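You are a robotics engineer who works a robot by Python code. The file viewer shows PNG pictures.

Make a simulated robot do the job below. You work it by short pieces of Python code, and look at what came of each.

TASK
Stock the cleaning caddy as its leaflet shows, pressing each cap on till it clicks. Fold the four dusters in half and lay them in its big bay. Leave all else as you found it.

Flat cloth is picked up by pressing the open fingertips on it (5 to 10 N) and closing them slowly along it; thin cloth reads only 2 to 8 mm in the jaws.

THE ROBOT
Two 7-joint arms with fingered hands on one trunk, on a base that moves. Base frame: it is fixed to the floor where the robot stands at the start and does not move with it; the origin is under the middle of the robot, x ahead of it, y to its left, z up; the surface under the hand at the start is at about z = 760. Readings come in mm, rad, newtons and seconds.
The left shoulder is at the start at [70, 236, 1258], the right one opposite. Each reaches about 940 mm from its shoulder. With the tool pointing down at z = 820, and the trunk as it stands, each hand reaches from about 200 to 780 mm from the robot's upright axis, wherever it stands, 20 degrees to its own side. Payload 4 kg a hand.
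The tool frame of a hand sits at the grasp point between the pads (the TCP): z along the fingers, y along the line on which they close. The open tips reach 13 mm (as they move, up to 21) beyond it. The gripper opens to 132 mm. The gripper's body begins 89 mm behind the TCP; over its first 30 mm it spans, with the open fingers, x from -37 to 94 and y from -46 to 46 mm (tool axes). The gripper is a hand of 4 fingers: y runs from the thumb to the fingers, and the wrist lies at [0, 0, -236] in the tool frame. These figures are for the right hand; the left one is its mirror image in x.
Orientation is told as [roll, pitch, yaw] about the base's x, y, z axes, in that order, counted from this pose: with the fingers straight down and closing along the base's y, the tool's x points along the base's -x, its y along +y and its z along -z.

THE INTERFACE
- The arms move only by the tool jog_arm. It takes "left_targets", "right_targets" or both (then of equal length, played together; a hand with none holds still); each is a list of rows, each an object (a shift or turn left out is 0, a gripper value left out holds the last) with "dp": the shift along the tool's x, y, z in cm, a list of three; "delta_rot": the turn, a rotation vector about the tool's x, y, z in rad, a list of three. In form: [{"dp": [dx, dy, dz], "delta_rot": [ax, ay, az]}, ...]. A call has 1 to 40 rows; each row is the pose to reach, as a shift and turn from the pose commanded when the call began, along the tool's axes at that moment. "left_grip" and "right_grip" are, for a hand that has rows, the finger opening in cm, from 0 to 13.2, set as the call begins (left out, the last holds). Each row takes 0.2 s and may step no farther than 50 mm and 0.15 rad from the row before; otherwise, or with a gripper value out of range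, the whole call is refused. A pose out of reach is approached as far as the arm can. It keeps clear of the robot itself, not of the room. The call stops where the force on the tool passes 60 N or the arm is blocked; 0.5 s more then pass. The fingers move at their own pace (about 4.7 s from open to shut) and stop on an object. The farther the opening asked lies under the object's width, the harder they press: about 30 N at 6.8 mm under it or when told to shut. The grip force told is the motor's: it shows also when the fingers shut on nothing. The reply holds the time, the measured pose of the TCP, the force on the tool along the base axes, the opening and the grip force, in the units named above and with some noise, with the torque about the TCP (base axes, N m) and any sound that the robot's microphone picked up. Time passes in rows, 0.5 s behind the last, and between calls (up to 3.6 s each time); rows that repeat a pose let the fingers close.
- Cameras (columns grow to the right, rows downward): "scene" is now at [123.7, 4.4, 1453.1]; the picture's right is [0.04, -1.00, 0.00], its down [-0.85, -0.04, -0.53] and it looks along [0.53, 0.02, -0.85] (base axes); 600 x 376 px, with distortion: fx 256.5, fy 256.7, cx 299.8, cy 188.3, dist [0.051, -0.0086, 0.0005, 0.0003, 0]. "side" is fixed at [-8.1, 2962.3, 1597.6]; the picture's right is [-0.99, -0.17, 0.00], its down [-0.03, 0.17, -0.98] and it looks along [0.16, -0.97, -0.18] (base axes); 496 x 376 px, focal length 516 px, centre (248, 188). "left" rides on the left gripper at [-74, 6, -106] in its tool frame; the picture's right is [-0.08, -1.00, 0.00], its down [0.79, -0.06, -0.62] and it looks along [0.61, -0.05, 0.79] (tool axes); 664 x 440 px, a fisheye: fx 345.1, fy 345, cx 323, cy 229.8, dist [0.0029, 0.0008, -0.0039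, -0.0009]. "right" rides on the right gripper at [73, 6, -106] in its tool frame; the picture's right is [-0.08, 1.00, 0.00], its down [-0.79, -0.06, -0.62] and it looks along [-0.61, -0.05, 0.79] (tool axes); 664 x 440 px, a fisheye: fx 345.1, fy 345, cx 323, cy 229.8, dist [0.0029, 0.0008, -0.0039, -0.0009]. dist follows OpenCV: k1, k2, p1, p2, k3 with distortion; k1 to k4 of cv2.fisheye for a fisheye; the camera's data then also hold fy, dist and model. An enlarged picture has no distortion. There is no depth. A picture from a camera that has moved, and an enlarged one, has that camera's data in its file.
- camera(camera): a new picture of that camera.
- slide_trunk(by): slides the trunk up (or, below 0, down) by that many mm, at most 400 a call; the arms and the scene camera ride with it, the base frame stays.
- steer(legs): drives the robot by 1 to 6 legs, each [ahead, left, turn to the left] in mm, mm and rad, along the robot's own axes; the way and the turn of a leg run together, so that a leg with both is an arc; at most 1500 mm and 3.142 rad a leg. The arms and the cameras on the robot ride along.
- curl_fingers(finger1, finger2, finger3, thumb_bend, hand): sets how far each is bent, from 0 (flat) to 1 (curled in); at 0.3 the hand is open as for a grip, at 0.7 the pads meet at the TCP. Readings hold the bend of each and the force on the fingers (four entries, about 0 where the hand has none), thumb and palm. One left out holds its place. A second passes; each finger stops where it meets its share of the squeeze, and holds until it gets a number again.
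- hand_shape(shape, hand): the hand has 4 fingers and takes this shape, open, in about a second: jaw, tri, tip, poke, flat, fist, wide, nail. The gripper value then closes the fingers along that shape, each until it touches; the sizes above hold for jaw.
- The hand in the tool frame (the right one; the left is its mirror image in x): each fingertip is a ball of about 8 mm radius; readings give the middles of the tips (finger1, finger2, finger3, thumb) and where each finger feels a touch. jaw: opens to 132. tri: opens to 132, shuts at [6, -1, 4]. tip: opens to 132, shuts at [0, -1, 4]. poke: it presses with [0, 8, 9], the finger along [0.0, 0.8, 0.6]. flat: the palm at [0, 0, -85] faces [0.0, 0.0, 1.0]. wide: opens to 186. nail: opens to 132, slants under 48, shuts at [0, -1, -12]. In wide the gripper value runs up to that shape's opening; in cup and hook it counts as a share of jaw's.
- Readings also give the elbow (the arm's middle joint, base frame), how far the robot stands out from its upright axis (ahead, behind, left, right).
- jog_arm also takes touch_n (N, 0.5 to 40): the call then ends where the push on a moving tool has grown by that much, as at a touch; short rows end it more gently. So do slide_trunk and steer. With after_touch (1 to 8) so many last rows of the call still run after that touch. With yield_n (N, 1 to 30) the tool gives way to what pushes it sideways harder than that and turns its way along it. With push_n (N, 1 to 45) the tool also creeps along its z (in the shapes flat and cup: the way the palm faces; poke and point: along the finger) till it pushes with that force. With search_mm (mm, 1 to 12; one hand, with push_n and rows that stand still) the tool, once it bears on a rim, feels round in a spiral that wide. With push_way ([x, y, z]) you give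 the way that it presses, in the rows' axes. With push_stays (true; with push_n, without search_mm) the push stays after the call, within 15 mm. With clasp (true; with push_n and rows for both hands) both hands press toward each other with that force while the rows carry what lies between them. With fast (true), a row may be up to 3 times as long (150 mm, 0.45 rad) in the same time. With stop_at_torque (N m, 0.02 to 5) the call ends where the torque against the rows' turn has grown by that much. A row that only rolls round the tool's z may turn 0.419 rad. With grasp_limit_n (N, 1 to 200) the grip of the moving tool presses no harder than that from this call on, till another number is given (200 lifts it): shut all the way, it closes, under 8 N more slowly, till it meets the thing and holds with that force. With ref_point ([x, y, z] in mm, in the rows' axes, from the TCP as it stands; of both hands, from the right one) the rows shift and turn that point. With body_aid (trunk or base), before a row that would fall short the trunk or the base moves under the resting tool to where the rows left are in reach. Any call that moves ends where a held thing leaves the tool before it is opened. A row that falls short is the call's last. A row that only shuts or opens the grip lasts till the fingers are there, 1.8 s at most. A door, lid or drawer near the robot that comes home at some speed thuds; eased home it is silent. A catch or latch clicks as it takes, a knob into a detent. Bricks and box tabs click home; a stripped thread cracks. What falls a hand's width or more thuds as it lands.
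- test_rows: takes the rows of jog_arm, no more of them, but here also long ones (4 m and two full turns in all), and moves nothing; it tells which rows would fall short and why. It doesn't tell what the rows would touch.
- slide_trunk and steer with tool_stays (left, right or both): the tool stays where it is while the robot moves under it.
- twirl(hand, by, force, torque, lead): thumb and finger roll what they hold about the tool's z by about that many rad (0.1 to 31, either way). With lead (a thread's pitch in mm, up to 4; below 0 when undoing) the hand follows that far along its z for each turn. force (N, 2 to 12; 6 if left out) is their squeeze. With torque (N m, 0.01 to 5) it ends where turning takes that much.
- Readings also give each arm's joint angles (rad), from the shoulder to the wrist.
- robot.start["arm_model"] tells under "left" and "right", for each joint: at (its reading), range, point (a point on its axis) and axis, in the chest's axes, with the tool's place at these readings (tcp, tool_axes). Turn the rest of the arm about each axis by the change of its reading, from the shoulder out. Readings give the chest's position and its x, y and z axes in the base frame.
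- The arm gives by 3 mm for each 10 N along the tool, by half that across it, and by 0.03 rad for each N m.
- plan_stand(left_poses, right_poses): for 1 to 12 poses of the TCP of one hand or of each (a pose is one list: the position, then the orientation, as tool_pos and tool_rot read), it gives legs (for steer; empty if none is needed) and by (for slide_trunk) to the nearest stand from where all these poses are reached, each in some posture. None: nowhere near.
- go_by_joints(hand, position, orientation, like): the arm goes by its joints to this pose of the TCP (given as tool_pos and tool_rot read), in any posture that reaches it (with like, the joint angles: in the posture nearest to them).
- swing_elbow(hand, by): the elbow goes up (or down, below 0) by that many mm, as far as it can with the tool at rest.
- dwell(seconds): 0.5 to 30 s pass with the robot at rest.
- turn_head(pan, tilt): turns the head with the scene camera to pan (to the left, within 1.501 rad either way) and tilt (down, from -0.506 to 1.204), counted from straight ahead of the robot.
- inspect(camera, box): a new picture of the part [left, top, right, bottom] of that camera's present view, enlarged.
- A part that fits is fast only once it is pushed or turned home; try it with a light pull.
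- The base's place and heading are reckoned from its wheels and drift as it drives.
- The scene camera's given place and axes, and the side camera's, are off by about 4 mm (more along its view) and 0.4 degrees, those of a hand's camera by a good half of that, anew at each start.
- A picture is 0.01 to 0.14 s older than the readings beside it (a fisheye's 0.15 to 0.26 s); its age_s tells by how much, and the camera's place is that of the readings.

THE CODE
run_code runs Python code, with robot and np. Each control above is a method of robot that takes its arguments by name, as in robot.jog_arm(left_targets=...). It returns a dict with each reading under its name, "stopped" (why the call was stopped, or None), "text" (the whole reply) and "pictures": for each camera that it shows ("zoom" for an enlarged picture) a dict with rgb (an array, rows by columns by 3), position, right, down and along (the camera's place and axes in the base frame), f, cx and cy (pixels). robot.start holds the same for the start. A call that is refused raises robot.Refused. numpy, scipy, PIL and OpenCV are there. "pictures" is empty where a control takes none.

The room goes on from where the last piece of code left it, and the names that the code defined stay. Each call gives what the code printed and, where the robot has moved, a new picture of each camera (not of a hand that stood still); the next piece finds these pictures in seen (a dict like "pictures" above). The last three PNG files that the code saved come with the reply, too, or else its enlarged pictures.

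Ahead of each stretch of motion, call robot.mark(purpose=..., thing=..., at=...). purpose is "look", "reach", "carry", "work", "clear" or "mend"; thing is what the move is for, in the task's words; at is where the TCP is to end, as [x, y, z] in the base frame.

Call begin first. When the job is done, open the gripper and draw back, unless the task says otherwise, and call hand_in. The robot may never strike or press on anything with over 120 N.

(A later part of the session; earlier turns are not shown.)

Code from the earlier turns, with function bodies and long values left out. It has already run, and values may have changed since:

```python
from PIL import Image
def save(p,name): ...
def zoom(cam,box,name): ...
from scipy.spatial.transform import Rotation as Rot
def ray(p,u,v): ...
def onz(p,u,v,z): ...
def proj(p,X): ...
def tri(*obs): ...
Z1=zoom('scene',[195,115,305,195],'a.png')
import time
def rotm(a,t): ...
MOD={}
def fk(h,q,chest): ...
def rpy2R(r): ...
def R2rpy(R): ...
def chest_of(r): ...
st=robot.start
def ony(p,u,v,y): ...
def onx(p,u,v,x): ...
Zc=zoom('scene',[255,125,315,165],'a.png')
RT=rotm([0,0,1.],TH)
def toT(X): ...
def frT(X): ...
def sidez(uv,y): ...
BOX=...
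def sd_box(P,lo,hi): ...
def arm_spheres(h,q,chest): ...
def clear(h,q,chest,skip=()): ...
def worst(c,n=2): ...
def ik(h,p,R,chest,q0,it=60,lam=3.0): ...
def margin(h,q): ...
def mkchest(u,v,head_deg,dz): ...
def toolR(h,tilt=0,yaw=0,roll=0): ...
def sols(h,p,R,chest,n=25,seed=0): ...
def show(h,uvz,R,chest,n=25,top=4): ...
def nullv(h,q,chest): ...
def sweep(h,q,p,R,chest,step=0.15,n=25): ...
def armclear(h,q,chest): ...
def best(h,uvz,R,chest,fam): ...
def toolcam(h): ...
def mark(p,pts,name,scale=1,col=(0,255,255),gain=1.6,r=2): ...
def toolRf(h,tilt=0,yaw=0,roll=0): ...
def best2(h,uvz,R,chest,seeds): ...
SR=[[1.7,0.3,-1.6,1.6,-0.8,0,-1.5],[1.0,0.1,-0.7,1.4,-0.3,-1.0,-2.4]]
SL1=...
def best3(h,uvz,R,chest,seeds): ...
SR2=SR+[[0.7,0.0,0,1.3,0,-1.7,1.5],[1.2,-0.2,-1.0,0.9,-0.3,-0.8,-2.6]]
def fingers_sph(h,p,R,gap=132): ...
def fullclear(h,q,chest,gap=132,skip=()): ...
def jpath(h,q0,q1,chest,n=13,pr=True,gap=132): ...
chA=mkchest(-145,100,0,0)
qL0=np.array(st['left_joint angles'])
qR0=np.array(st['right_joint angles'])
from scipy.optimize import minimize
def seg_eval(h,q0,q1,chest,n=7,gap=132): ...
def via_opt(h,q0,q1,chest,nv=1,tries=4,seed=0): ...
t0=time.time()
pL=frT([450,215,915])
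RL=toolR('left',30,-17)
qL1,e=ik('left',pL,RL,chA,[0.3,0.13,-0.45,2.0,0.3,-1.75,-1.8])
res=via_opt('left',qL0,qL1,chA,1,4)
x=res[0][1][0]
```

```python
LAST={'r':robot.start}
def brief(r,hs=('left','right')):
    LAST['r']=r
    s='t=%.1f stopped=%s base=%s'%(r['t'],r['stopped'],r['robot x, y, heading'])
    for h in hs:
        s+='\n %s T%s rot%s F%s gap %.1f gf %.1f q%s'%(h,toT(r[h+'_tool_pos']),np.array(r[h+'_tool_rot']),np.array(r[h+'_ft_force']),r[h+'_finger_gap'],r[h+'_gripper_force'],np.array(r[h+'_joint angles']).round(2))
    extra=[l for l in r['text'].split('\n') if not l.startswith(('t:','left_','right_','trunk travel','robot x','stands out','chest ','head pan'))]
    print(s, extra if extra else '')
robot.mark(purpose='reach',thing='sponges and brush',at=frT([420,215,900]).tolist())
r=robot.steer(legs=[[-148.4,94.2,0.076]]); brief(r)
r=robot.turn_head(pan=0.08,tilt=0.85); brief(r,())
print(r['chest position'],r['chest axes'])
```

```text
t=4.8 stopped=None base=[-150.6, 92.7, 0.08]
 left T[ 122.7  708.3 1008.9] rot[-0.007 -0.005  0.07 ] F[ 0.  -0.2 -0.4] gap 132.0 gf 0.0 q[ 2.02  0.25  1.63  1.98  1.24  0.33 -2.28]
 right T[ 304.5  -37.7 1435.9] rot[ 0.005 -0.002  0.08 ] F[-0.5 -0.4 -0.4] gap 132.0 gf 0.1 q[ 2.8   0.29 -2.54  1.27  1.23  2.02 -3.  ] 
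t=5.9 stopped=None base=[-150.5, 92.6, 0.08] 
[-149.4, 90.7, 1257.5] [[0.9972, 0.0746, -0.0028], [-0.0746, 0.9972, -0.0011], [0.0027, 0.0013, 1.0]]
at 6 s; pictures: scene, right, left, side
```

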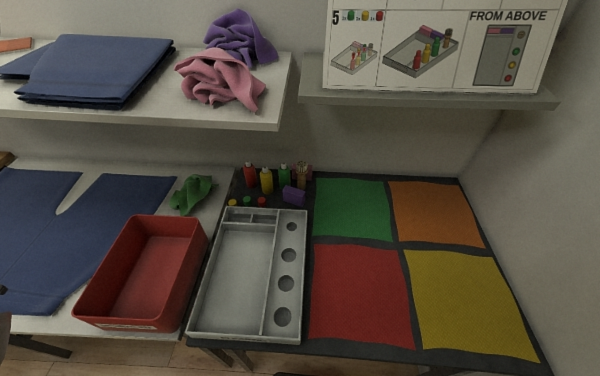

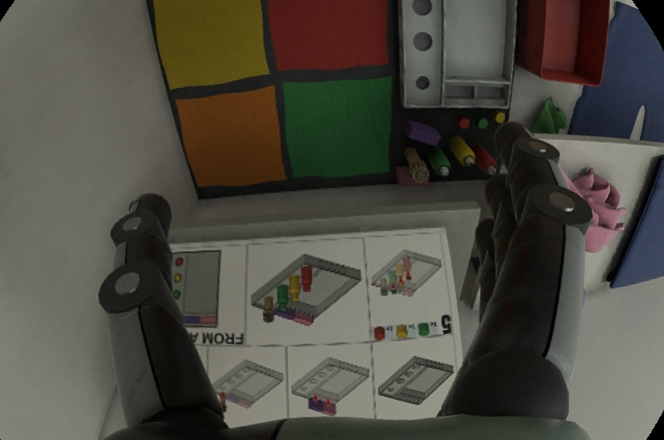

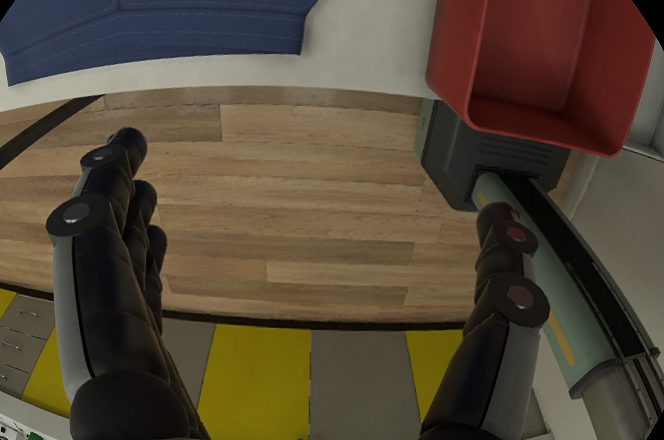

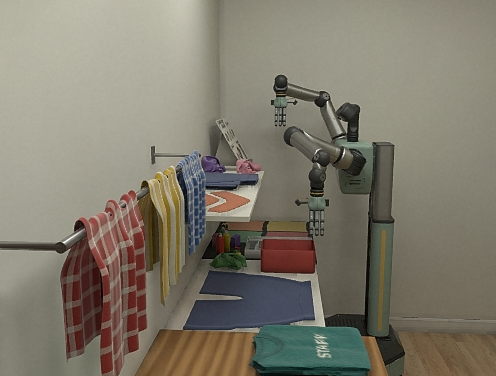

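```python
S2=seen['scene']; R2=seen['right']
def zoom(cam,box,name=None,gain=1.5):
    p=robot.inspect(camera=cam,box=box)['pictures']['zoom']
    if name: Image.fromarray(np.clip(p['rgb']*gain,0,255).astype(np.uint8)).save(name)
    return p
A1=zoom('scene',[222,152,322,215],'a.png')
A2=zoom('scene',[180,198,330,350],'b.png')
A3=zoom('right',[385,70,515,200],'c.png')
A4=zoom('scene',[215,195,315,258])
A5=zoom('scene',[230,268,330,331])
A6=zoom('scene',[295,165,545,370])
```

```text
at 6 s; pictures: a.png, b.png, c.png
```

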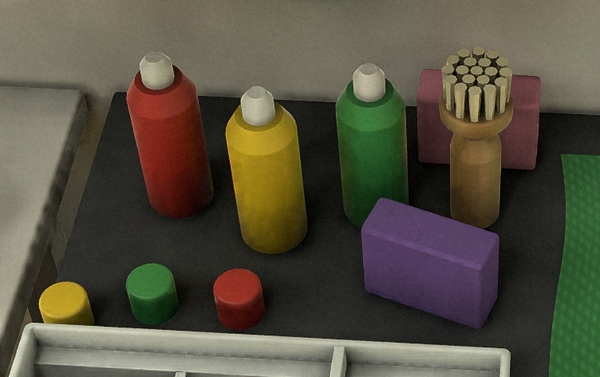

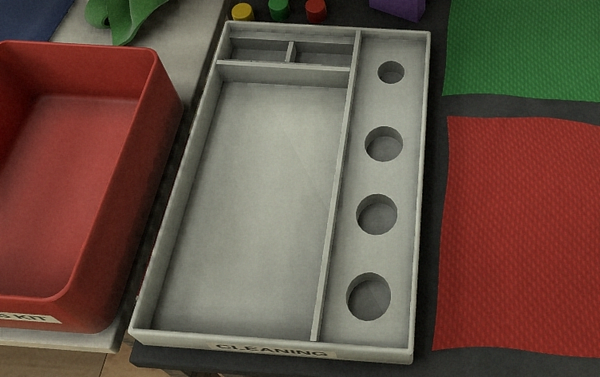

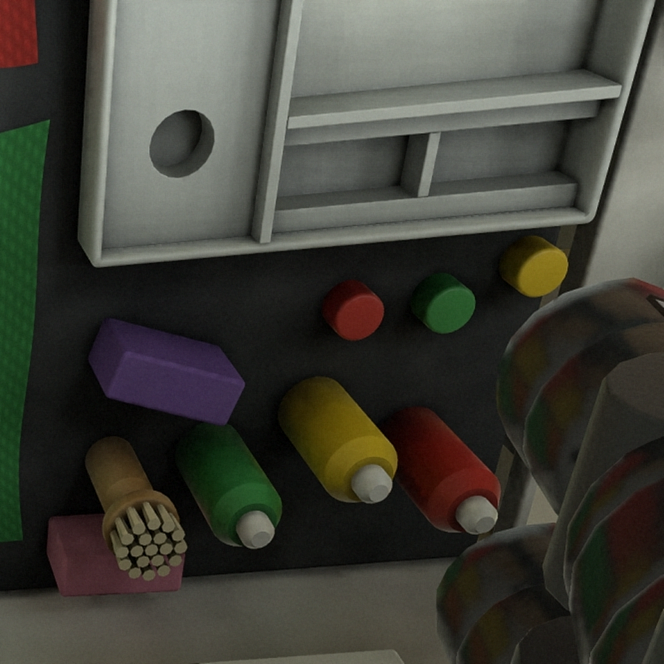

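```python
def T2(*obs):
    X,res=tri(*obs); return toT(X),res
print('R',toT(onz(A1,156,57,877)),T2((A1,156,57),(Z1,162,61)),toT(onz(A3,481,518,877)))
print('Y',toT(onz(A1,257,92,877)),T2((A1,257,92),(Z1,246,101)),toT(onz(A3,375,487,877)))
print('G',toT(onz(A1,369,69,877)),T2((A1,369,69),(Zc,70,73)),toT(onz(A3,257,535,877)))
print('B',toT(onz(A1,477,69,882)),T2((A1,477,69),(Zc,260,92)),toT(onz(A3,152,551,882)))
print('caps',[toT(onz(A1,*uv,788)) for uv in [(64,299),(150,280),(238,285)]])
print('purple',[toT(onz(A1,*uv,818)) for uv in [(380,197),(499,234),(484,261),(361,225)]])
print('pink',[toT(onz(A1,*uv,818)) for uv in [(419,69),(541,77),(540,104),(416,95)]])
print('holes',[toT(onz(A2,*uv,795)) for uv in [(391,72),(384,144),(377,214),(368,296)]])
print('rim',[toT(onz(A2,*uv,808)) for uv in [(224,22),(431,31),(413,353),(129,331)]])
print('table edge',[toT(onz(A1,*uv,760)) for uv in [(115,92),(58,285),(590,114)]],toT(onz(A2,133,361,760)),toT(onz(A2,590,376,760)))
chA=chest_of(LAST['r']); print(toT(chA[0]))
qR0=np.array(LAST['r']['right_joint angles']);qL0=np.array(LAST['r']['left_joint angles'])
pR=frT([470,50,940]);RR_=toolRf('right',40,30)
qR1,e=ik('right',pR,RR_,chA,[2.0,0.4,-2.4,1.9,-0.37,-0.38,-2.32]);print(qR1,e)
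jpath('right',qR0,qR1,chA,9)
res=via_opt('right',qR0,qR1,chA,1,2)
for f,x in res: print(round(f),x,jpath('right',qR0,x[0],chA,pr=False),jpath('right',x[0],qR1,chA,pr=False))
```

```text
R [604.9 327.1 877. ] (array([605.6, 327.4, 876.3]), [0.0, 0.0]) [608.9 340.1 877. ]
Y [581.5 266.3 877. ] (array([585. , 267.3, 873.6]), [0.1, 0.1]) [585.2 277.9 877. ]
G [604.2 207.3 877. ] (array([611.9, 208.8, 870.2]), [0.5, 0.5]) [609.7 218.4 877. ]
B [603.4 147.2 882. ] (array([610.4, 147.6, 875.4]), [0.0, 0.0]) [612.3 159.8 882. ]
caps [array([499.5, 370.8, 788. ]), array([516.5, 325.7, 788. ]), array([516.7, 275.5, 788. ])]
purple [array([562.2, 198.9, 818. ]), array([539.8, 130.2, 818. ]), array([519.9, 137.2, 818. ]), array([540.6, 207.2, 818. ])]
pink [array([668.4, 186.8, 818. ]), array([666.9, 112.2, 818. ]), array([643.6, 111.9, 818. ]), array([645.7, 186.5, 818. ])]
holes [array([414.3, 164.7, 795. ]), array([319.6, 163.5, 795. ]), array([240.8, 162.7, 795. ]), array([161.6, 162.7, 795. ])]
rim [array([464.2, 381.4, 808. ]), array([469.8, 119.5, 808. ]), array([114.3, 116. , 808. ]), array([112.7, 374.8, 808. ])]
table edge [array([692.6, 390.6, 760. ]), array([530.7, 387.7, 760. ]), array([695.7,  79.5, 760. ])] [ 97.1 381.3 760. ] [117.  -50.3 760. ]
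[-141.6  102.4 1257.5]
[ 1.996  0.404 -2.406  1.934 -0.383 -0.386 -2.305] 0.00019834725802390032
   [ 301.  -40. 1437.] dev 0 z [ 0.    0.01 -1.  ] elb [  59. -218. 1568.] [('chest', 159, 4), ('rwall', 167, 5)]
   [ 296.   33. 1391.] dev 67 z [-0.23  0.28 -0.93] elb [  89. -222. 1552.] [('shelfU', 133, 26), ('leaf', 136, 17)]
   [ 312.   99. 1355.] dev 124 z [-0.33  0.52 -0.79] elb [ 117. -227. 1533.] [('shelfU', 69, 26), ('leaf', 99, 12)]
   [ 350.  150. 1313.] dev 164 z [-0.27  0.71 -0.65] elb [ 142. -232. 1511.] [('shelfU', 11, 26), ('leaf', 59, 12)]
   [ 398.  177. 1254.] dev 182 z [-0.11  0.81 -0.57] elb [ 166. -236. 1487.] [('shelfU', -28, 23), ('shelfL', 42, 26)]
   [ 443.  178. 1176.] dev 172 z [ 0.09  0.81 -0.58] elb [ 187. -240. 1461.] [('shelfL', -16, 22), ('shelfU', -15, 20)]
   [ 472.  152. 1088.] dev 133 z [ 0.29  0.71 -0.64] elb [ 204. -245. 1433.] [('shelfL', 0, 14), ('leaf', 13, 15)]
   [ 480.  106. 1005.] dev 72 z [ 0.44  0.53 -0.72] elb [ 219. -249. 1403.] [('shelfL', 10, 15), ('leaf', 39, 15)]
   [470.  50. 940.] dev 0 z [ 0.56  0.32 -0.77] elb [ 231. -254. 1372.] [('shelfL', 74, 15), ('leaf', 103, 15)]
649 [[ 2.197  0.646 -2.486  1.892  0.073  0.976 -2.705]] (52, 38, 0) (52, 34, 0)
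666 [[ 2.074  0.643 -2.486  1.871  0.503  1.024 -2.747]] (53, 13, 0) (54, 63, 0)
at 6 s; pictures: none, as the robot has not moved
```

```python
def gobj(h,q,chest=None):
    chest=chest or chest_of(LAST['r'])
    p,R,_,_=fk(h,q,chest)
    r=robot.go_by_joints(hand=h,position=p.tolist(),orientation=R2rpy(R).tolist(),like=[float(x) for x in q]); brief(r,(h,)); print('   wanted',toT(p),np.round(q,2)); return r
pR=frT([510,90,915]);RR_=toolRf('right',40,30)
qR1,e=ik('right',pR,RR_,chA,[1.8,0.4,-2.1,1.7,-0.5,-0.38,-2.4]);print(qR1,e,worst(fullclear('right',qR1,chA)))
res=via_opt('right',qR0,qR1,chA,1,2)
x=res[0][1][0]; a=jpath('right',qR0,x,chA,5); b=jpath('right',x,qR1,chA,7); print(x,a,b)
if min(a[0],b[0])>35:
    robot.mark(purpose='reach',thing='brush',at=pR.tolist())
    r=gobj('right',x)
    if r['stopped'] is None and np.abs(np.array(r['right_joint angles'])-x).max()<0.25: r=gobj('right',qR1)
```

```text
[ 1.757  0.381 -2.157  1.71  -0.521 -0.378 -2.44 ] 0.01873874673124124 [('shelfL', 78, 11), ('caddy', 89, 29)]
   [ 301.  -40. 1437.] dev 0 z [ 0.    0.01 -1.  ] elb [  59. -218. 1568.] [('chest', 159, 4), ('rwall', 167, 5)]
   [ 291.    6. 1358.] dev 21 z [-0.36  0.27 -0.89] elb [ 101. -247. 1536.] [('leaf', 125, 12), ('shelfU', 127, 26)]
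   [ 294.   45. 1285.] dev 38 z [-0.51  0.51 -0.69] elb [ 135. -276. 1496.] [('leaf', 58, 12), ('shelfU', 74, 23)]
   [ 298.   67. 1195.] dev 35 z [-0.5   0.67 -0.55] elb [ 160. -303. 1451.] [('shelfU', 51, 20), ('leaf', 57, 12)]
   [ 279.   65. 1085.] dev 0 z [-0.43  0.72 -0.54] elb [ 174. -329. 1403.] [('rwall', 55, 5), ('shelfL', 64, 12)]
   [ 279.   65. 1085.] dev 0 z [-0.43  0.72 -0.54] elb [ 174. -329. 1403.] [('rwall', 55, 5), ('shelfL', 64, 12)]
   [ 324.   87. 1045.] dev 17 z [-0.26  0.73 -0.63] elb [ 190. -316. 1391.] [('shelfL', 57, 12), ('rwall', 69, 5)]
   [ 369.   99. 1007.] dev 25 z [-0.08  0.71 -0.7 ] elb [ 206. -301. 1376.] [('shelfL', 53, 15), ('rwall', 83, 5)]
   [411. 104. 974.] dev 26 z [ 0.09  0.64 -0.76] elb [ 220. -287. 1360.] [('shelfL', 54, 15), ('leaf', 88, 15)]
   [449. 103. 947.] dev 21 z [ 0.26  0.55 -0.79] elb [ 233. -272. 1342.] [('shelfL', 61, 12), ('leaf', 97, 15)]
   [482.  98. 927.] dev 12 z [ 0.42  0.44 -0.8 ] elb [ 244. -257. 1323.] [('shelfL', 73, 12), ('leaf', 108, 11)]
   [510.  90. 915.] dev 0 z [ 0.56  0.32 -0.77] elb [ 252. -242. 1302.] [('shelfL', 78, 11), ('caddy', 89, 29)]
[ 2.181  0.644 -2.486  1.904  0.04   0.974 -2.901] (51, 38, 0) (53, 27, 0)
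t=8.2 stopped=None base=[-150.5, 92.6, 0.08]
 right T[ 280.7   65.7 1084. ] rot[-0.705  0.787 -1.834] F[-1.1  0.6 -0.9] gap 132.0 gf 0.0 q[ 2.18  0.65 -2.48  1.92  0.03  0.97 -2.91] 
   wanted [ 279.2   65.3 1084.7] [ 2.18  0.64 -2.49  1.9   0.04  0.97 -2.9 ]
t=11.2 stopped=None base=[-150.5, 92.6, 0.08]
 right T[510.5  90.4 915.6] rot[-0.003  0.693 -2.536] F[-0.3  0.  -0.9] gap 132.0 gf 0.1 q[ 1.75  0.4  -2.14  1.72 -0.54 -0.38 -2.45] 
   wanted [510.2  89.8 915.5] [ 1.76  0.38 -2.16  1.71 -0.52 -0.38 -2.44]
at 11 s; pictures: scene, right, side
```

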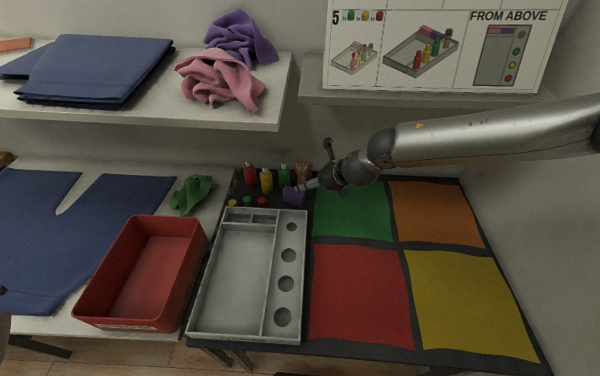

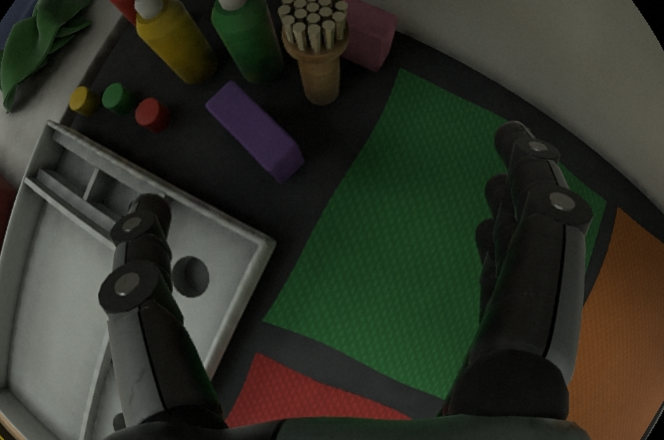

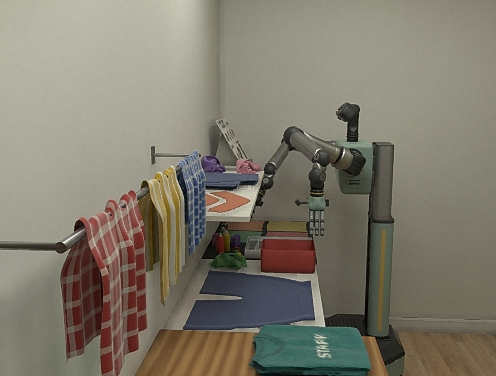

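```python
B0=seen['right']
B1=zoom('right',[200,0,420,200],'a.png')
B2=zoom('right',[140,210,290,340],'b.png')
B3=zoom('right',[0,40,220,250],'c.png')
```

```text
at 11 s; pictures: a.png, b.png, c.png
```

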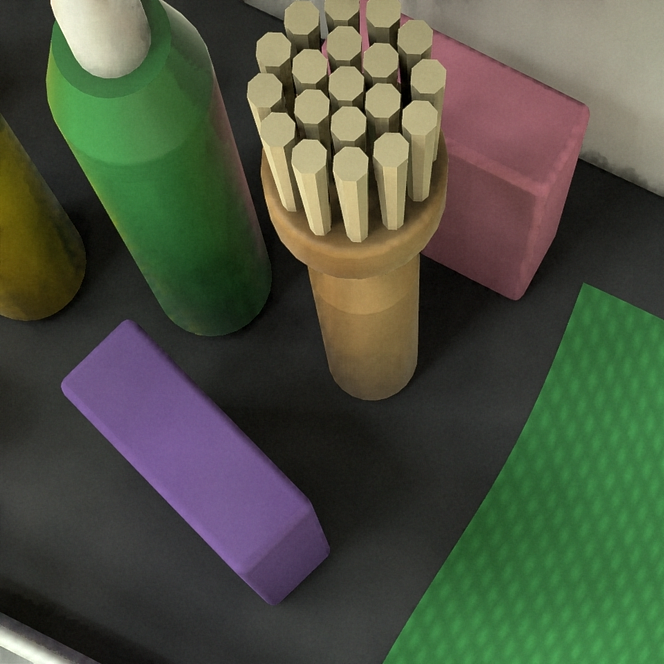

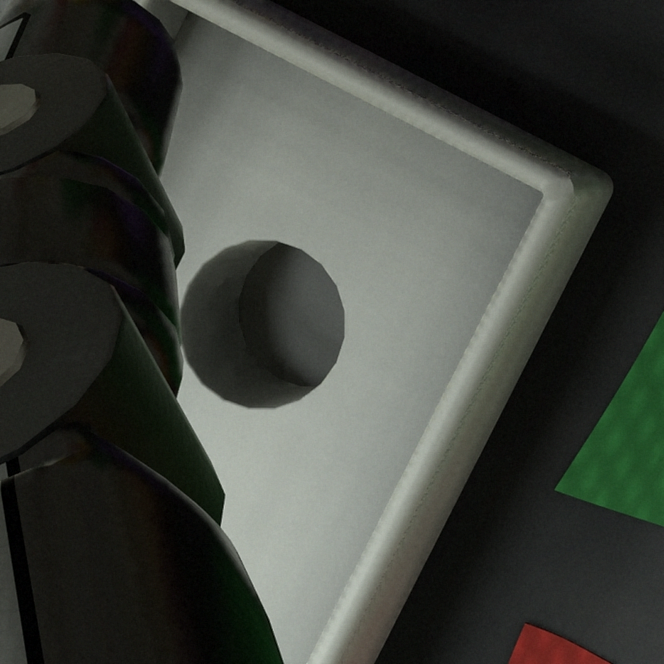

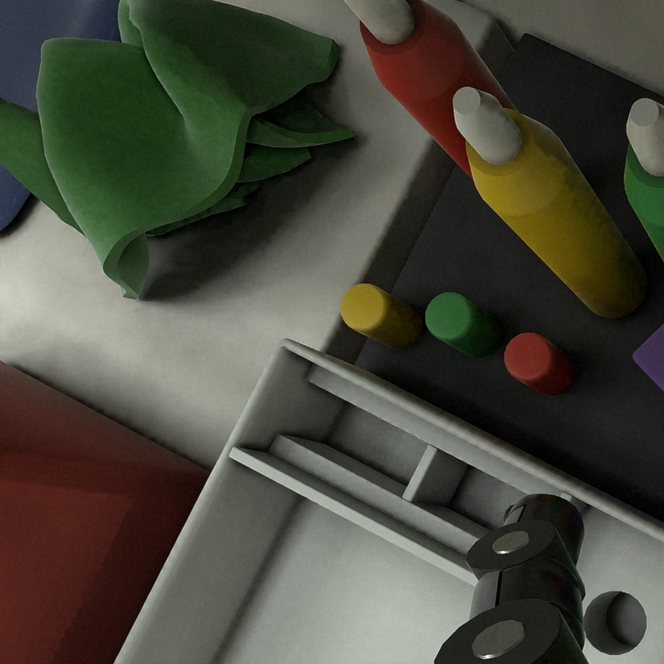

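```python
def circ(p,uvs,z):
    P=np.array([toT(onz(p,u,v,z))[:2] for u,v in uvs],float)
    P=np.array([(onz(p,u,v,z)@RT)[:2] for u,v in uvs],float)
    A=np.c_[2*P,np.ones(len(P))]; s=np.linalg.lstsq(A,(P**2).sum(1),rcond=None)[0]; r=np.sqrt(s[2]+s[0]**2+s[1]**2)
    return s[:2].round(1),round(r,2),(np.linalg.norm(P-s[:2],axis=1)-r).std().round(2)
print('cam',toT(B1['position']))
for z in (878,882,886): print('brush top',z,toT(onz(B1,345,80,z)))
for z in (756,760,764): print('brush base',z,circ(B1,[(331,373),(345,393),(370,401),(398,393),(414,373)],z))
print('tri',T2((B1,345,80),(A1,477,69)),T2((B3,467,100),(A1,257,92)),T2((B3,645,113),(A1,369,69)))
print('G base',circ(B1,[(165,315),(190,333),(222,336),(252,323),(270,295)],760))
print('Y top',toT(onz(B3,467,100,877)),'G top',toT(onz(B3,645,113,877)))
print('hole',circ(B2,[(181,325),(200,268),(262,240),(320,262),(345,325),(322,383),(260,408),(203,382)],795))
for z in (760,764,768): print('hole floor',circ(B2,[(240,315),(248,272),(248,345),(275,378),(305,386)],z))
print('purple',[toT(onz(B1,*uv,818)) for uv in [(128,318),(316,510),(243,577),(60,386)]])
print('pink',[toT(onz(B1,*uv,818)) for uv in [(591,107),(544,192)]],toT(onz(B1,520,301,760)))
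print('caps',[toT(onz(B3,*uv,788)) for uv in [(365,306),(449,316),(529,357)]])
print('rim',toT(onz(B2,560,184,808)),toT(onz(B3,286,342,808)))
```

```text
cam [ 504.5   79.6 1043.9]
brush top 878 [616.8 152.4 878. ]
brush top 882 [614.1 150.6 882. ]
brush top 886 [611.4 148.8 886. ]
brush base 756 (array([616.1, 153. ]), np.float64(15.39), np.float64(0.1))
brush base 760 (array([614.5, 152. ]), np.float64(15.17), np.float64(0.09))
brush base 764 (array([613. , 150.9]), np.float64(14.96), np.float64(0.09))
tri (array([614.3, 149.9, 876.1]), [3.9, 3.9]) (array([588.2, 268.9, 877. ]), [5.0, 5.0]) (array([611.7, 209.7, 875.6]), [4.5, 4.5])
G base (array([615.8, 214.3]), np.float64(21.01), np.float64(0.15))
Y top [593.1 274.7 877. ] G top [615.6 212.8 877. ]
hole (array([425.6, 169.3]), np.float64(16.5), np.float64(0.1))
hole floor (array([422.8, 172.7]), np.float64(17.38), np.float64(0.23))
hole floor (array([423.9, 171.3]), np.float64(17.14), np.float64(0.22))
hole floor (array([425.1, 170. ]), np.float64(16.89), np.float64(0.22))
purple [array([572.8, 203. , 818. ]), array([548.1, 132.2, 818. ]), array([523.1, 141.8, 818. ]), array([547.7, 211.5, 818. ])]
pink [array([678.4, 114.7, 818. ]), array([652.2, 115.7, 818. ])] [653.2 115.6 760. ]
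caps [array([513.5, 377.5, 788. ]), array([529.2, 331.3, 788. ]), array([528.6, 280. , 788. ])]
rim [478.  126.6 808. ] [478.2 383.7 808. ]
at 11 s; pictures: none, as the robot has not moved
```

```python
def pose(h,r=None):
    r=r or LAST['r']; return np.array(r[h+'_tool_pos'],float),rpy2R(r[h+'_tool_rot'])
def zoomr(cam,box):
    r=robot.inspect(camera=cam,box=box); p=r['pictures']['zoom']; return p,r
def ballpts(p,C,rad,n=40):
    o=np.array(p['position']); d=C-o; L=np.linalg.norm(d); d/=L
    a=np.cross(d,[0.3,0.5,0.8]); a/=np.linalg.norm(a); b=np.cross(d,a)
    rr=rad*np.sqrt(1-(rad/L)**2); c=C-d*rad**2/L
    return np.array([c+rr*(a*np.cos(t)+b*np.sin(t)) for t in np.linspace(0,2*np.pi,n,endpoint=False)])
def tipsview(h,box,name,gain=3):
    p,r=zoomr(h,box); rr=r if h+'_tool_pos' in r else LAST['r']
    t,R=pose(h,rr); tips=np.array(rr[h+'_fingertips'])
    pts=np.vstack([ballpts(p,t+R@x,8) for x in tips]); mark(p,pts,name,gain=gain,r=1); print(tips, list(r.keys())[:6]); return p
C1=tipsview('right',[450,105,580,265],'a.png')
C2=tipsview('right',[105,175,195,265],'b.png')
```

```text
[[ 22.6  74.7   5. ]
 [  0.2  73.6   4.9]
 [-23.   73.9   4.5]
 [  0.5 -75.4   3.9]] ['stopped', 'text', '3.20 times; it has an f, cx and cy of its own', 'pictures']
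[[ 22.6  74.7   5. ]
 [  0.2  73.6   4.9]
 [-23.   73.9   4.5]
 [  0.5 -75.4   3.9]] ['stopped', 'text', '5.51 times; it has an f, cx and cy of its own', 'pictures']
at 11 s; pictures: a.png, b.png
```

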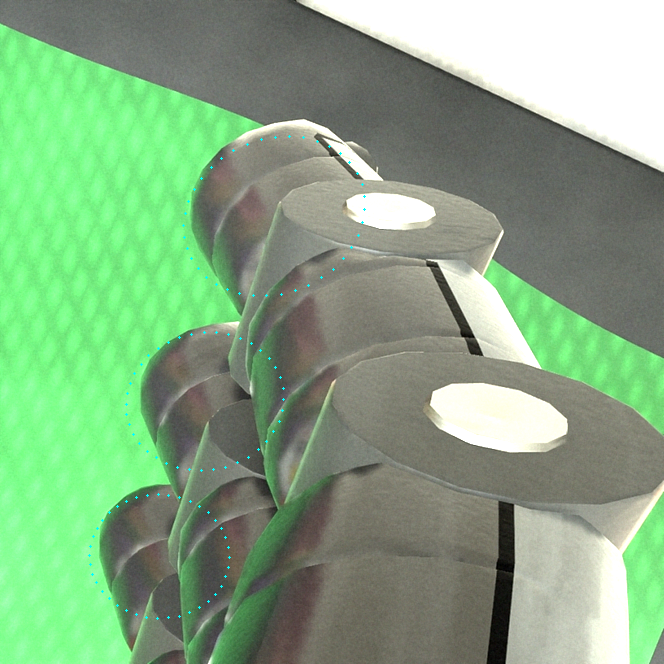

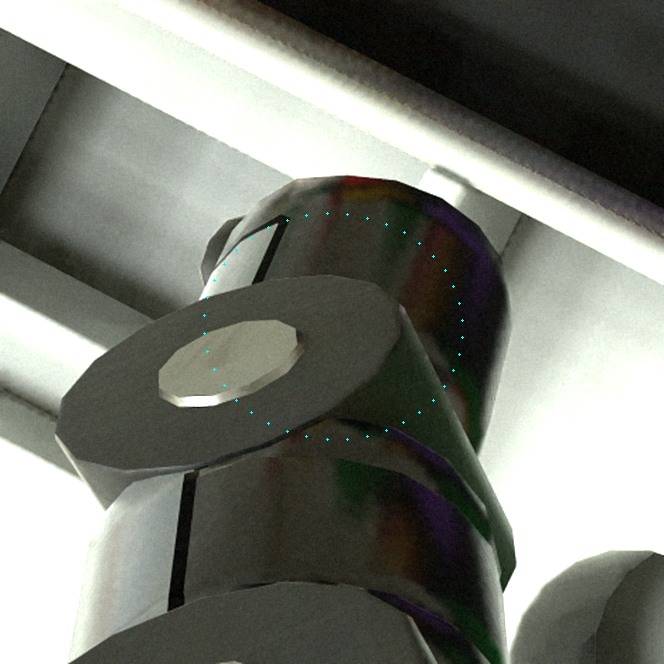

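```python
from scipy.spatial.transform import Slerp
CMD={'right':fk('right',qR1,chA)[:2],'left':pose('left')}
CAMC={'right':(-1.2,0.8),'left':(0,0)}
def fixcam(p,h):
    p=dict(p); p['position']=np.array(p['position'])+CAMC[h][0]*np.array(p['right'])+CAMC[h][1]*np.array(p['down']); return p
def hz(h,box,name=None,gain=1.5): return fixcam(zoom(h,box,name,gain),h)
def dense(W,blend,N=400):
    "W: list of (p,R); polyline with rounded corners; returns positions, rotations and cumulative length"
    P=np.array([w[0] for w in W],float); Rs=Rot.from_matrix(np.array([w[1] for w in W]))
    seg=[max(np.linalg.norm(P[i+1]-P[i]),300*(Rs[i+1]*Rs[i].inv()).magnitude(),1e-3) for i in range(len(W)-1)]
    return P,Rs,np.r_[0,np.cumsum(seg)]
def sample(P,Rs,K,s,blend):
    sl=Slerp(K,Rs)
    def lin(x): x=np.clip(x,0,K[-1]); return np.array([np.interp(x,K,P[:,j]) for j in range(3)]),sl([x])[0]
    for i in range(1,len(K)-1):
        b=min(blend,0.5*(K[i]-K[i-1]),0.5*(K[i+1]-K[i]))
        if b>0 and abs(s-K[i])<b:
            t=(s-K[i]+b)/(2*b); (pa,ra),(pb,rb),(pc,rc)=lin(K[i]-b),lin(K[i]),lin(K[i]+b)
            return (1-t)**2*pa+2*t*(1-t)*pb+t*t*pc,(Rot.from_rotvec((1-t)**2*(ra*rb.inv()).as_rotvec()+t*t*(rc*rb.inv()).as_rotvec())*rb).as_matrix()
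    p,r=lin(s); return p,r.as_matrix()
def profile(L,v,n=None,acc=14.,dec=9.):
    xs=np.linspace(0,L,600); vv=np.minimum(v,np.minimum(np.sqrt(2*acc*xs+4),np.sqrt(2*dec*(L-xs)+2)))
    t=np.r_[0,np.cumsum(np.diff(xs)/(0.5*(vv[1:]+vv[:-1])))]
    m=max(int(np.ceil(t[-1])),n or 1); return np.interp(np.linspace(0,t[-1],m+1)[1:],t,xs)
def plan(wps,v=40,n=None,blend=40,hold=0):
    "wps: {hand:[(p,R),...]}; both hands share the timing of waypoints"
    D={h:dense([CMD[h]]+list(w),blend) for h,w in wps.items()}
    lens={len(d[2]) for d in D.values()}
    out={}
    if len(lens)==1:
        K=np.r_[0,np.cumsum(np.max([np.diff(d[2]) for d in D.values()],0))]; S=profile(K[-1],v,n)
        for h,(P,Rs,_) in D.items(): out[h]=[sample(P,Rs,K,s,blend) for s in S]
    else:
        m=max(len(profile(d[2][-1],v,n)) for d in D.values())
        for h,(P,Rs,K) in D.items(): out[h]=[sample(P,Rs,K,s,blend) for s in profile(K[-1],v,m)]
    for h in out: out[h]+= [out[h][-1]]*hold
    return out
def torows(h,L):
    p0,R0_=CMD[h]; return [dict(dp=(R0_.T@(p-p0)/10).tolist(),delta_rot=Rot.from_matrix(R0_.T@R).as_rotvec().tolist()) for p,R in L]
def simulate(PL,gap=60,skip=('table','caddy'),pr=True):
    ch=chest_of(LAST['r']); QQ={}
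    for h,L in PL.items():
        q=np.array(LAST['r'][h+'_joint angles']); W=(999,); M=(9,); E=0; Q=[]
        for i,(p,R) in enumerate(L):
            q,e=ik(h,p,R,ch,q); E=max(E,e); Q.append(q)
            c=fullclear(h,q,ch,gap,skip); w=worst(c)[0]
            a=armclear(h,q,ch)
            if a<w[1]: w=('arm',int(a),-1)
            if w[1]<W[0]: W=(w[1],w[0],w[2],i)
            m=margin(h,q)
            if m.min()<M[0]: M=(round(m.min(),2),int(m.argmin())+1,i)
        QQ[h]=Q
        if pr: print(' sim',h,len(L),'rows clear',W,'margin',M,'err %.1f'%E,'q',q.round(2))
    return QQ
def run(PL,grip=None,**kw):
    a={h+'_targets':torows(h,L) for h,L in PL.items()}
    for h,g in (grip or {}).items(): a[h+'_grip']=g/10
    r=robot.jog_arm(**a,**kw); brief(r,tuple(PL))
    for h,L in PL.items():
        m=pose(h,r)
        if r['stopped'] is None and not any(k in kw for k in('push_n','yield_n')) and np.linalg.norm(m[0]-L[-1][0])<8: CMD[h]=L[-1]
        else: CMD[h]=m
        print('   ',h,'off target',((m[0]-L[-1][0])@RT).round(1),'clear',worst(fullclear(h,np.array(r[h+'_joint angles']),chest_of(r),r[h+'_finger_gap'],('table','caddy'))))
    return r
def tcp_for(contactT,R,tipz=12): return frT(contactT)-R[:,2]*tipz
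Rb=toolRf('right',40,30)
g=tcp_for([613,151.9,866],Rb)
PL=plan({'right':[(g-Rb[:,2]*25+np.array([0,0,0]),Rb),(g,Rb)]},v=20,n=11); simulate(PL)
robot.mark(purpose='reach',thing='brush',at=g.tolist())
r=run(PL,{'right':58}); print(r['right_fingertips'])
```

```text
sim right 11 rows clear (18, 'shelfL', 11, 7) margin (np.float64(0.43), 3, 0) err 0.1 q [ 1.59  0.1  -2.13  1.14 -0.47 -0.16 -2.55]
t=13.8 stopped=None base=[-150.5, 92.6, 0.08]
 right T[606.5 148.3 875.2] rot[-0.002  0.696 -2.538] F[ 0.1 -0.4 -0.9] gap 57.6 gf 0.1 q[ 1.59  0.12 -2.13  1.16 -0.48 -0.17 -2.55] ["right joints allow a turn about the tool's z of: [5.76, -0.698]"]
    right off target [0.2 0.3 0. ] clear [('shelfL', 20, 11), ('back', 43, 20)]
[[22.9, 36.8, 4.7], [0.1, 36.6, 4.7], [-23.6, 36.8, 5.0], [-0.5, -39.1, 3.3]]
at 14 s; pictures: scene, right, side
```

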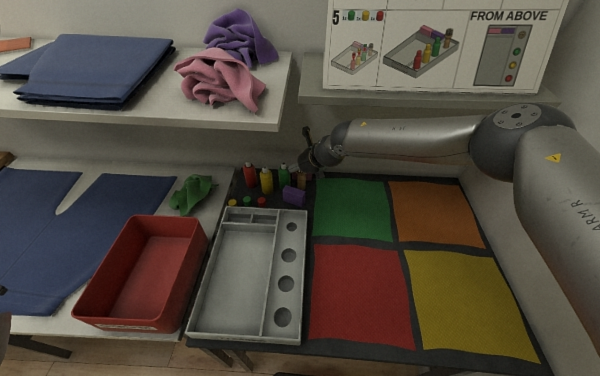

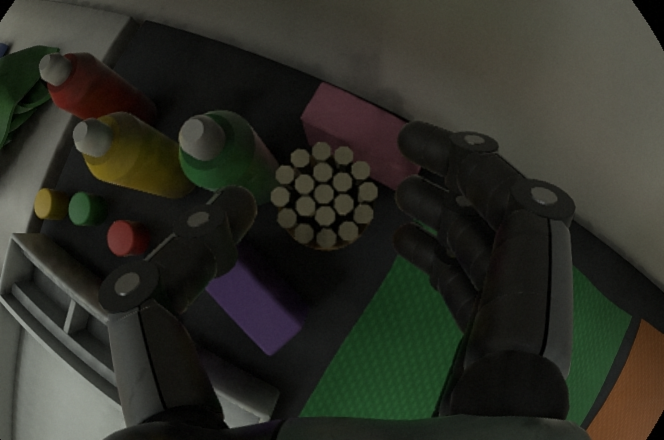

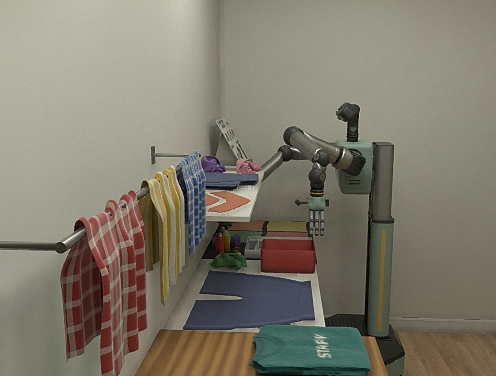

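```python
B4=hz('right',[170,100,470,300],'a.png',2.0)
t,R=pose('right'); tips=np.array(LAST['r']['right_fingertips'])
mark(B4,np.vstack([ballpts(B4,t+R@x,rr) for x,rr in zip(tips,(8,8,8,9.7))]),'a.png',gain=2.2,r=1)
print([toT(t+R@x) for x in tips])
```

```text
[array([642.8, 126.8, 886.2]), array([627.6, 118.2, 871.6]), array([612.1, 109. , 856.2]), array([588.5, 183. , 872.4])]
at 14 s; pictures: a.png
```

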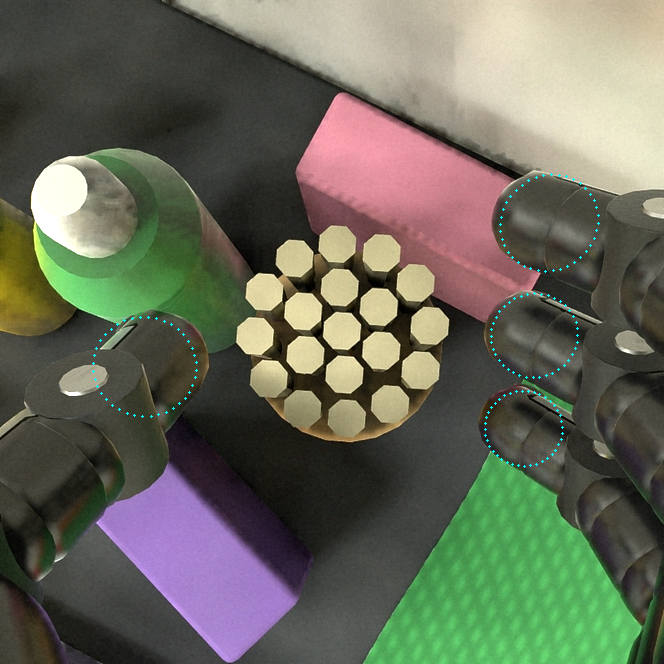

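```python
B1f=fixcam(B1,'right');B3f=fixcam(B3,'right');B2f=fixcam(B2,'right')
print('brush',T2((B4,342,331),(B1f,345,80)),toT(onz(B4,342,331,882)))
print('G',T2((B4,61,189),(B3f,645,113)),toT(onz(B4,61,189,877)))
print('bristle r',circ(B4,[(236,335),(336,225),(449,326),(346,436)],882),'disc',circ(B4,[(262,395),(300,432),(350,443),(400,427),(438,390)],858))
print('pink',T2((B4,343,92),(A1,419,69)),[toT(onz(B4,*uv,818)) for uv in [(343,92),(295,170)]])
print('purple',T2((B4,228,664),(B1f,243,577)),T2((B4,312,560),(B1f,316,510)))
```

```text
brush (array([610.7, 150.1, 885. ]), [0.2, 0.2]) [610.9 150.6 882. ]
G (array([611.4, 209.5, 881.5]), [0.3, 0.3]) [611.9 211.9 877. ]
bristle r (array([611.1, 150.7]), np.float64(19.12), np.float64(0.06)) disc (array([611.9, 151. ]), np.float64(21.93), np.float64(0.16))
pink (array([681.7, 189. , 805.7]), [0.8, 0.8]) [array([676.8, 186.7, 818. ]), array([651.5, 188.8, 818. ])]
purple (array([521.7, 143.4, 816.4]), [0.6, 0.6]) (array([552. , 137.1, 795. ]), [1.3, 1.3])
at 14 s; pictures: none, as the robot has not moved
```

```python
def fingers_sph(h,p,R,gap=132):
    S=[]; y=gap/2+8; ym=np.interp(gap,[0,58,132],[30,50,68]); yk=np.interp(gap,[0,58,132],[48,55,55])
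    for x,s in ((23,1),(0,1),(-23,1),(0,-1)):
        for yy,zz,rr in ((yk,-52,12),(ym,-18,11),(y,5,9)): S.append([*(p+R@np.array([x,s*yy,zz])),rr])
    return np.array(S)
def hold(hs,n): return {h:[CMD[h]]*n for h in hs}
g=tcp_for([611,150.5,867],Rb,5)
PL=plan({'right':[(g,Rb)]},v=10); simulate(PL)
r=run(PL)
r=run(hold(['right'],6),{'right':0},grasp_limit_n=24)
print(r['text'])
```

```text
sim right 2 rows clear (23, 'shelfL', 11, 0) margin (np.float64(0.43), 3, 1) err 0.1 q [ 1.57  0.1  -2.13  1.12 -0.47 -0.15 -2.56]
t=14.5 stopped=None base=[-150.5, 92.6, 0.08]
 right T[608.5 149.4 870.5] rot[-0.002  0.695 -2.538] F[-0.2  0.  -0.8] gap 57.8 gf 0.1 q[ 1.58  0.11 -2.13  1.14 -0.47 -0.16 -2.56] ["right joints allow a turn about the tool's z of: [5.585, -0.698]"]
    right off target [ 0.3  0.5 -0.3] clear [('shelfL', 23, 11), ('back', 44, 20)]
t=18.0 stopped=None base=[-150.5, 92.6, 0.08]
 right T[608.5 149.  871.3] rot[-0.002  0.695 -2.538] F[-0.5 -0.3 -0.2] gap 26.8 gf 23.2 q[ 1.58  0.11 -2.13  1.14 -0.48 -0.16 -2.56] ["right joints allow a turn about the tool's z of: [5.585, -0.698]"]
    right off target [0.3 0.1 0.5] clear [('shelfL', 21, 11), ('back', 52, 20)]
t: 18.0
left_tool_pos: [66.2, 715.5, 1008.9]
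left_tool_rot: [-0.007, -0.005, 0.07]
left_ft_force: [0.2, -0.1, 0.1]
left_mean force: [0.12, -0.13, 0.07]
left_torque: [0.01, 0.03, 0.0]
left_finger_gap: 132.0
left_gripper_force: 0.1
left_shape: jaw
left_bend: [0.3, 0.3, 0.3, 0.3]
left_finger forces: [0.0, 0.0, 0.0, 0.0, 0.1, 0.0]
left_fingertips: [[-22.9, 74.2, 5.1], [-0.7, 74.2, 4.3], [23.4, 73.8, 5.0], [0.5, -75.1, 3.9]]
left_joint angles: [2.023, 0.253, 1.628, 1.983, 1.239, 0.326, -2.281]
left_elbow: [186.1, 468.2, 1399.9]
right_tool_pos: [594.6, 197.3, 871.3]
right_tool_rot: [-0.002, 0.695, -2.538]
right_ft_force: [-0.5, -0.3, -0.2]
right_mean force: [-0.22, -0.03, -0.52]
right_torque: [-0.01, -0.03, -0.01]
right_finger_gap: 26.8
right_gripper_force: 23.2
right_shape: jaw
right_bend: [0.7, 0.6, 0.63, 0.6]
right_finger forces: [4.5, 8.1, 8.7, 0.0, 18.9, 0.0]
right_fingertips: [[23.8, 8.7, 3.3], [0.1, 23.3, 5.0], [-23.8, 19.6, 4.7], [-0.6, -24.2, 3.1]]
right_touch: [[18.2, 9.9, -0.4], [-0.9, 19.5, 4.1], [-20.1, 16.5, 9.0], [-1.4, -18.3, 2.0]]
right_joint angles: [1.583, 0.106, -2.129, 1.141, -0.475, -0.159, -2.555]
right_elbow: [283.0, -124.8, 1245.9]
right joints allow a turn about the tool's z of: [5.585, -0.698]
trunk travel left (down, up): [-737.0, 203.0]
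robot x, y, heading: [-150.5, 92.6, 0.08]
stands out: [790.0, 290.0, 690.0, 330.0]
chest position: [-148.2, 91.2, 1258.0]
chest axes: [[0.9972, 0.0746, -0.0037], [-0.0746, 0.9972, -0.0015], [0.0035, 0.0018, 1.0]]
head pan, tilt: [0.08, 0.85]
at 18 s; pictures: scene, right, side
```

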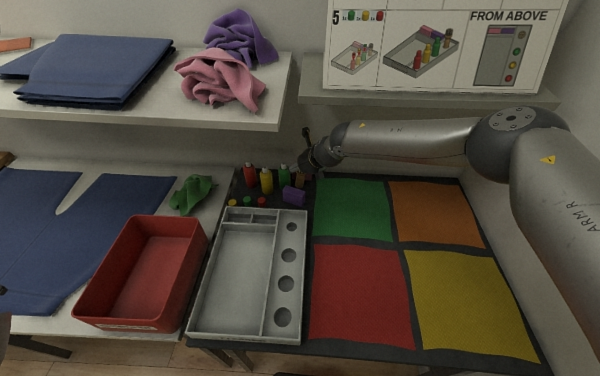

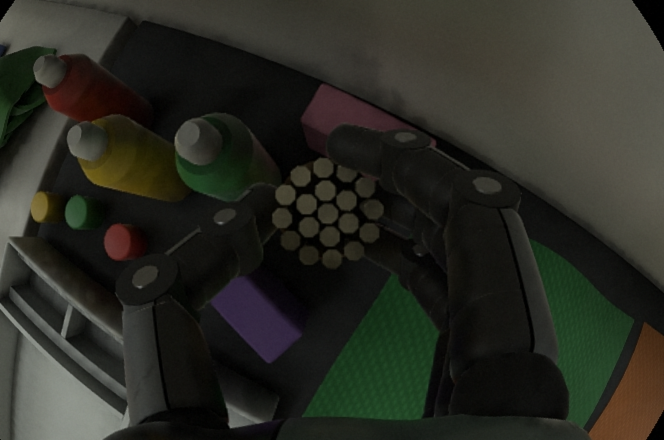

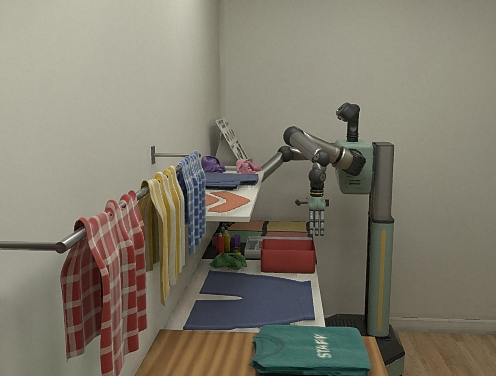

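```python
Rw=toolRf('right',40,45)
W=[(frT([604,140,884]),Rb),(frT([570,70,895]),Rb),(frT([430,-20,935]),Rw)]
PL=plan({'right':W},v=35,blend=25); simulate(PL,40)
robot.mark(purpose='carry',thing='brush',at=W[-1][0].tolist())
r=run(PL); print(r['right_fingertips'],r['right_finger forces'])
```

```text
sim right 11 rows clear (9, 'rwall', 5, 10) margin (np.float64(0.11), 7, 10) err 0.1 q [ 1.9   0.83 -2.3   2.04 -0.37 -0.22 -2.89]
t=20.7 stopped=stopped in row 11 (right hand): the arm was blocked (forearm on something outside); the commanded pose is now the measured one base=[-150.5, 92.6, 0.08]
 right T[437.8 -14.4 933.3] rot[ 0.004  0.696 -2.288] F[-0.3 -0.3 -1.4] gap 26.0 gf 23.9 q[ 1.89  0.8  -2.29  2.02 -0.37 -0.23 -2.87] ["right joints allow a turn about the tool's z of: [6.109, -0.175]", 'the right forearm leant on something, up to 19 N', 'stops so far: 1', 'stopped in row 11 (right hand): the arm was blocked (forearm on something outside); the commanded pose is now the measured one']
    right off target [ 7.8  5.6 -1.7] clear [('rwall', 14, 5), ('shelfL', 90, 15)]
[[22.7, 1.9, 0.8], [0.1, 23.3, 5.0], [-23.8, 19.6, 4.7], [0.3, -22.5, 2.7]] [2.8, 10.6, 9.3, 0.1, 20.4, 0.1]
at 21 s; pictures: scene, right, side
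```

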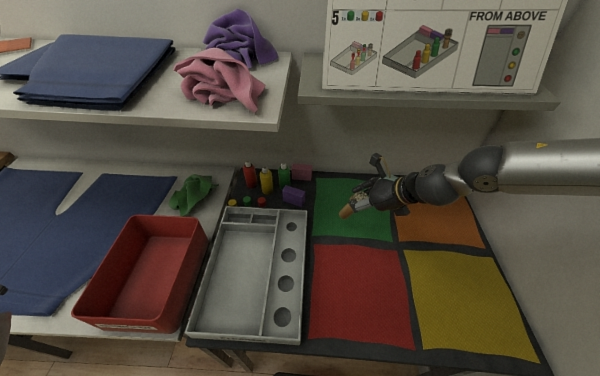

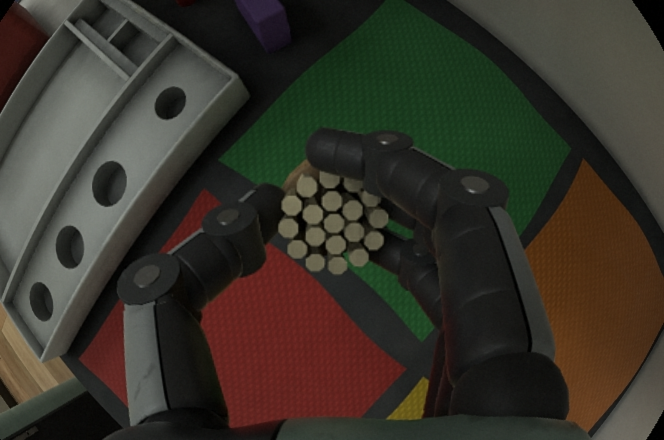

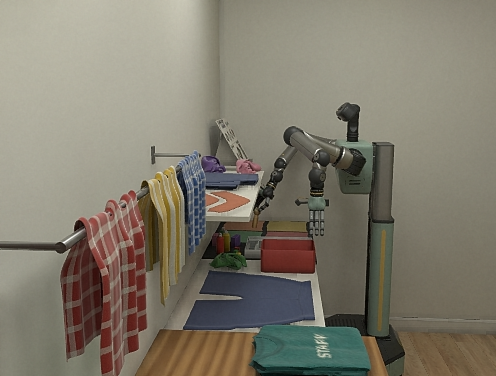

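```python
r=LAST['r']; print(r['right_elbow'],toT(r['right_elbow']),toT(fk('right',r['right_joint angles'],chest_of(r))[2]))
D1=zoom('scene',[325,140,435,235],'a.png',1.8)
D2=zoom('side',[235,170,300,235],'b.png',1.5)
D3=hz('right',[240,110,430,300],'c.png',2.2)
```

```text
[202.9, -355.1, 1320.0] [ 173.8 -370.2 1320. ] [[ -75.5  -61.8 1258.3]
 [ -75.9 -135.1 1258.3]
 [  -7.7 -210.5 1281.2]
 [ 174.4 -370.1 1320. ]
 [ 305.  -164.5 1178.1]
 [ 325.4 -120.7 1116.4]
 [ 350.9  -96.2 1074.2]]
at 21 s; pictures: a.png, b.png, c.png
```

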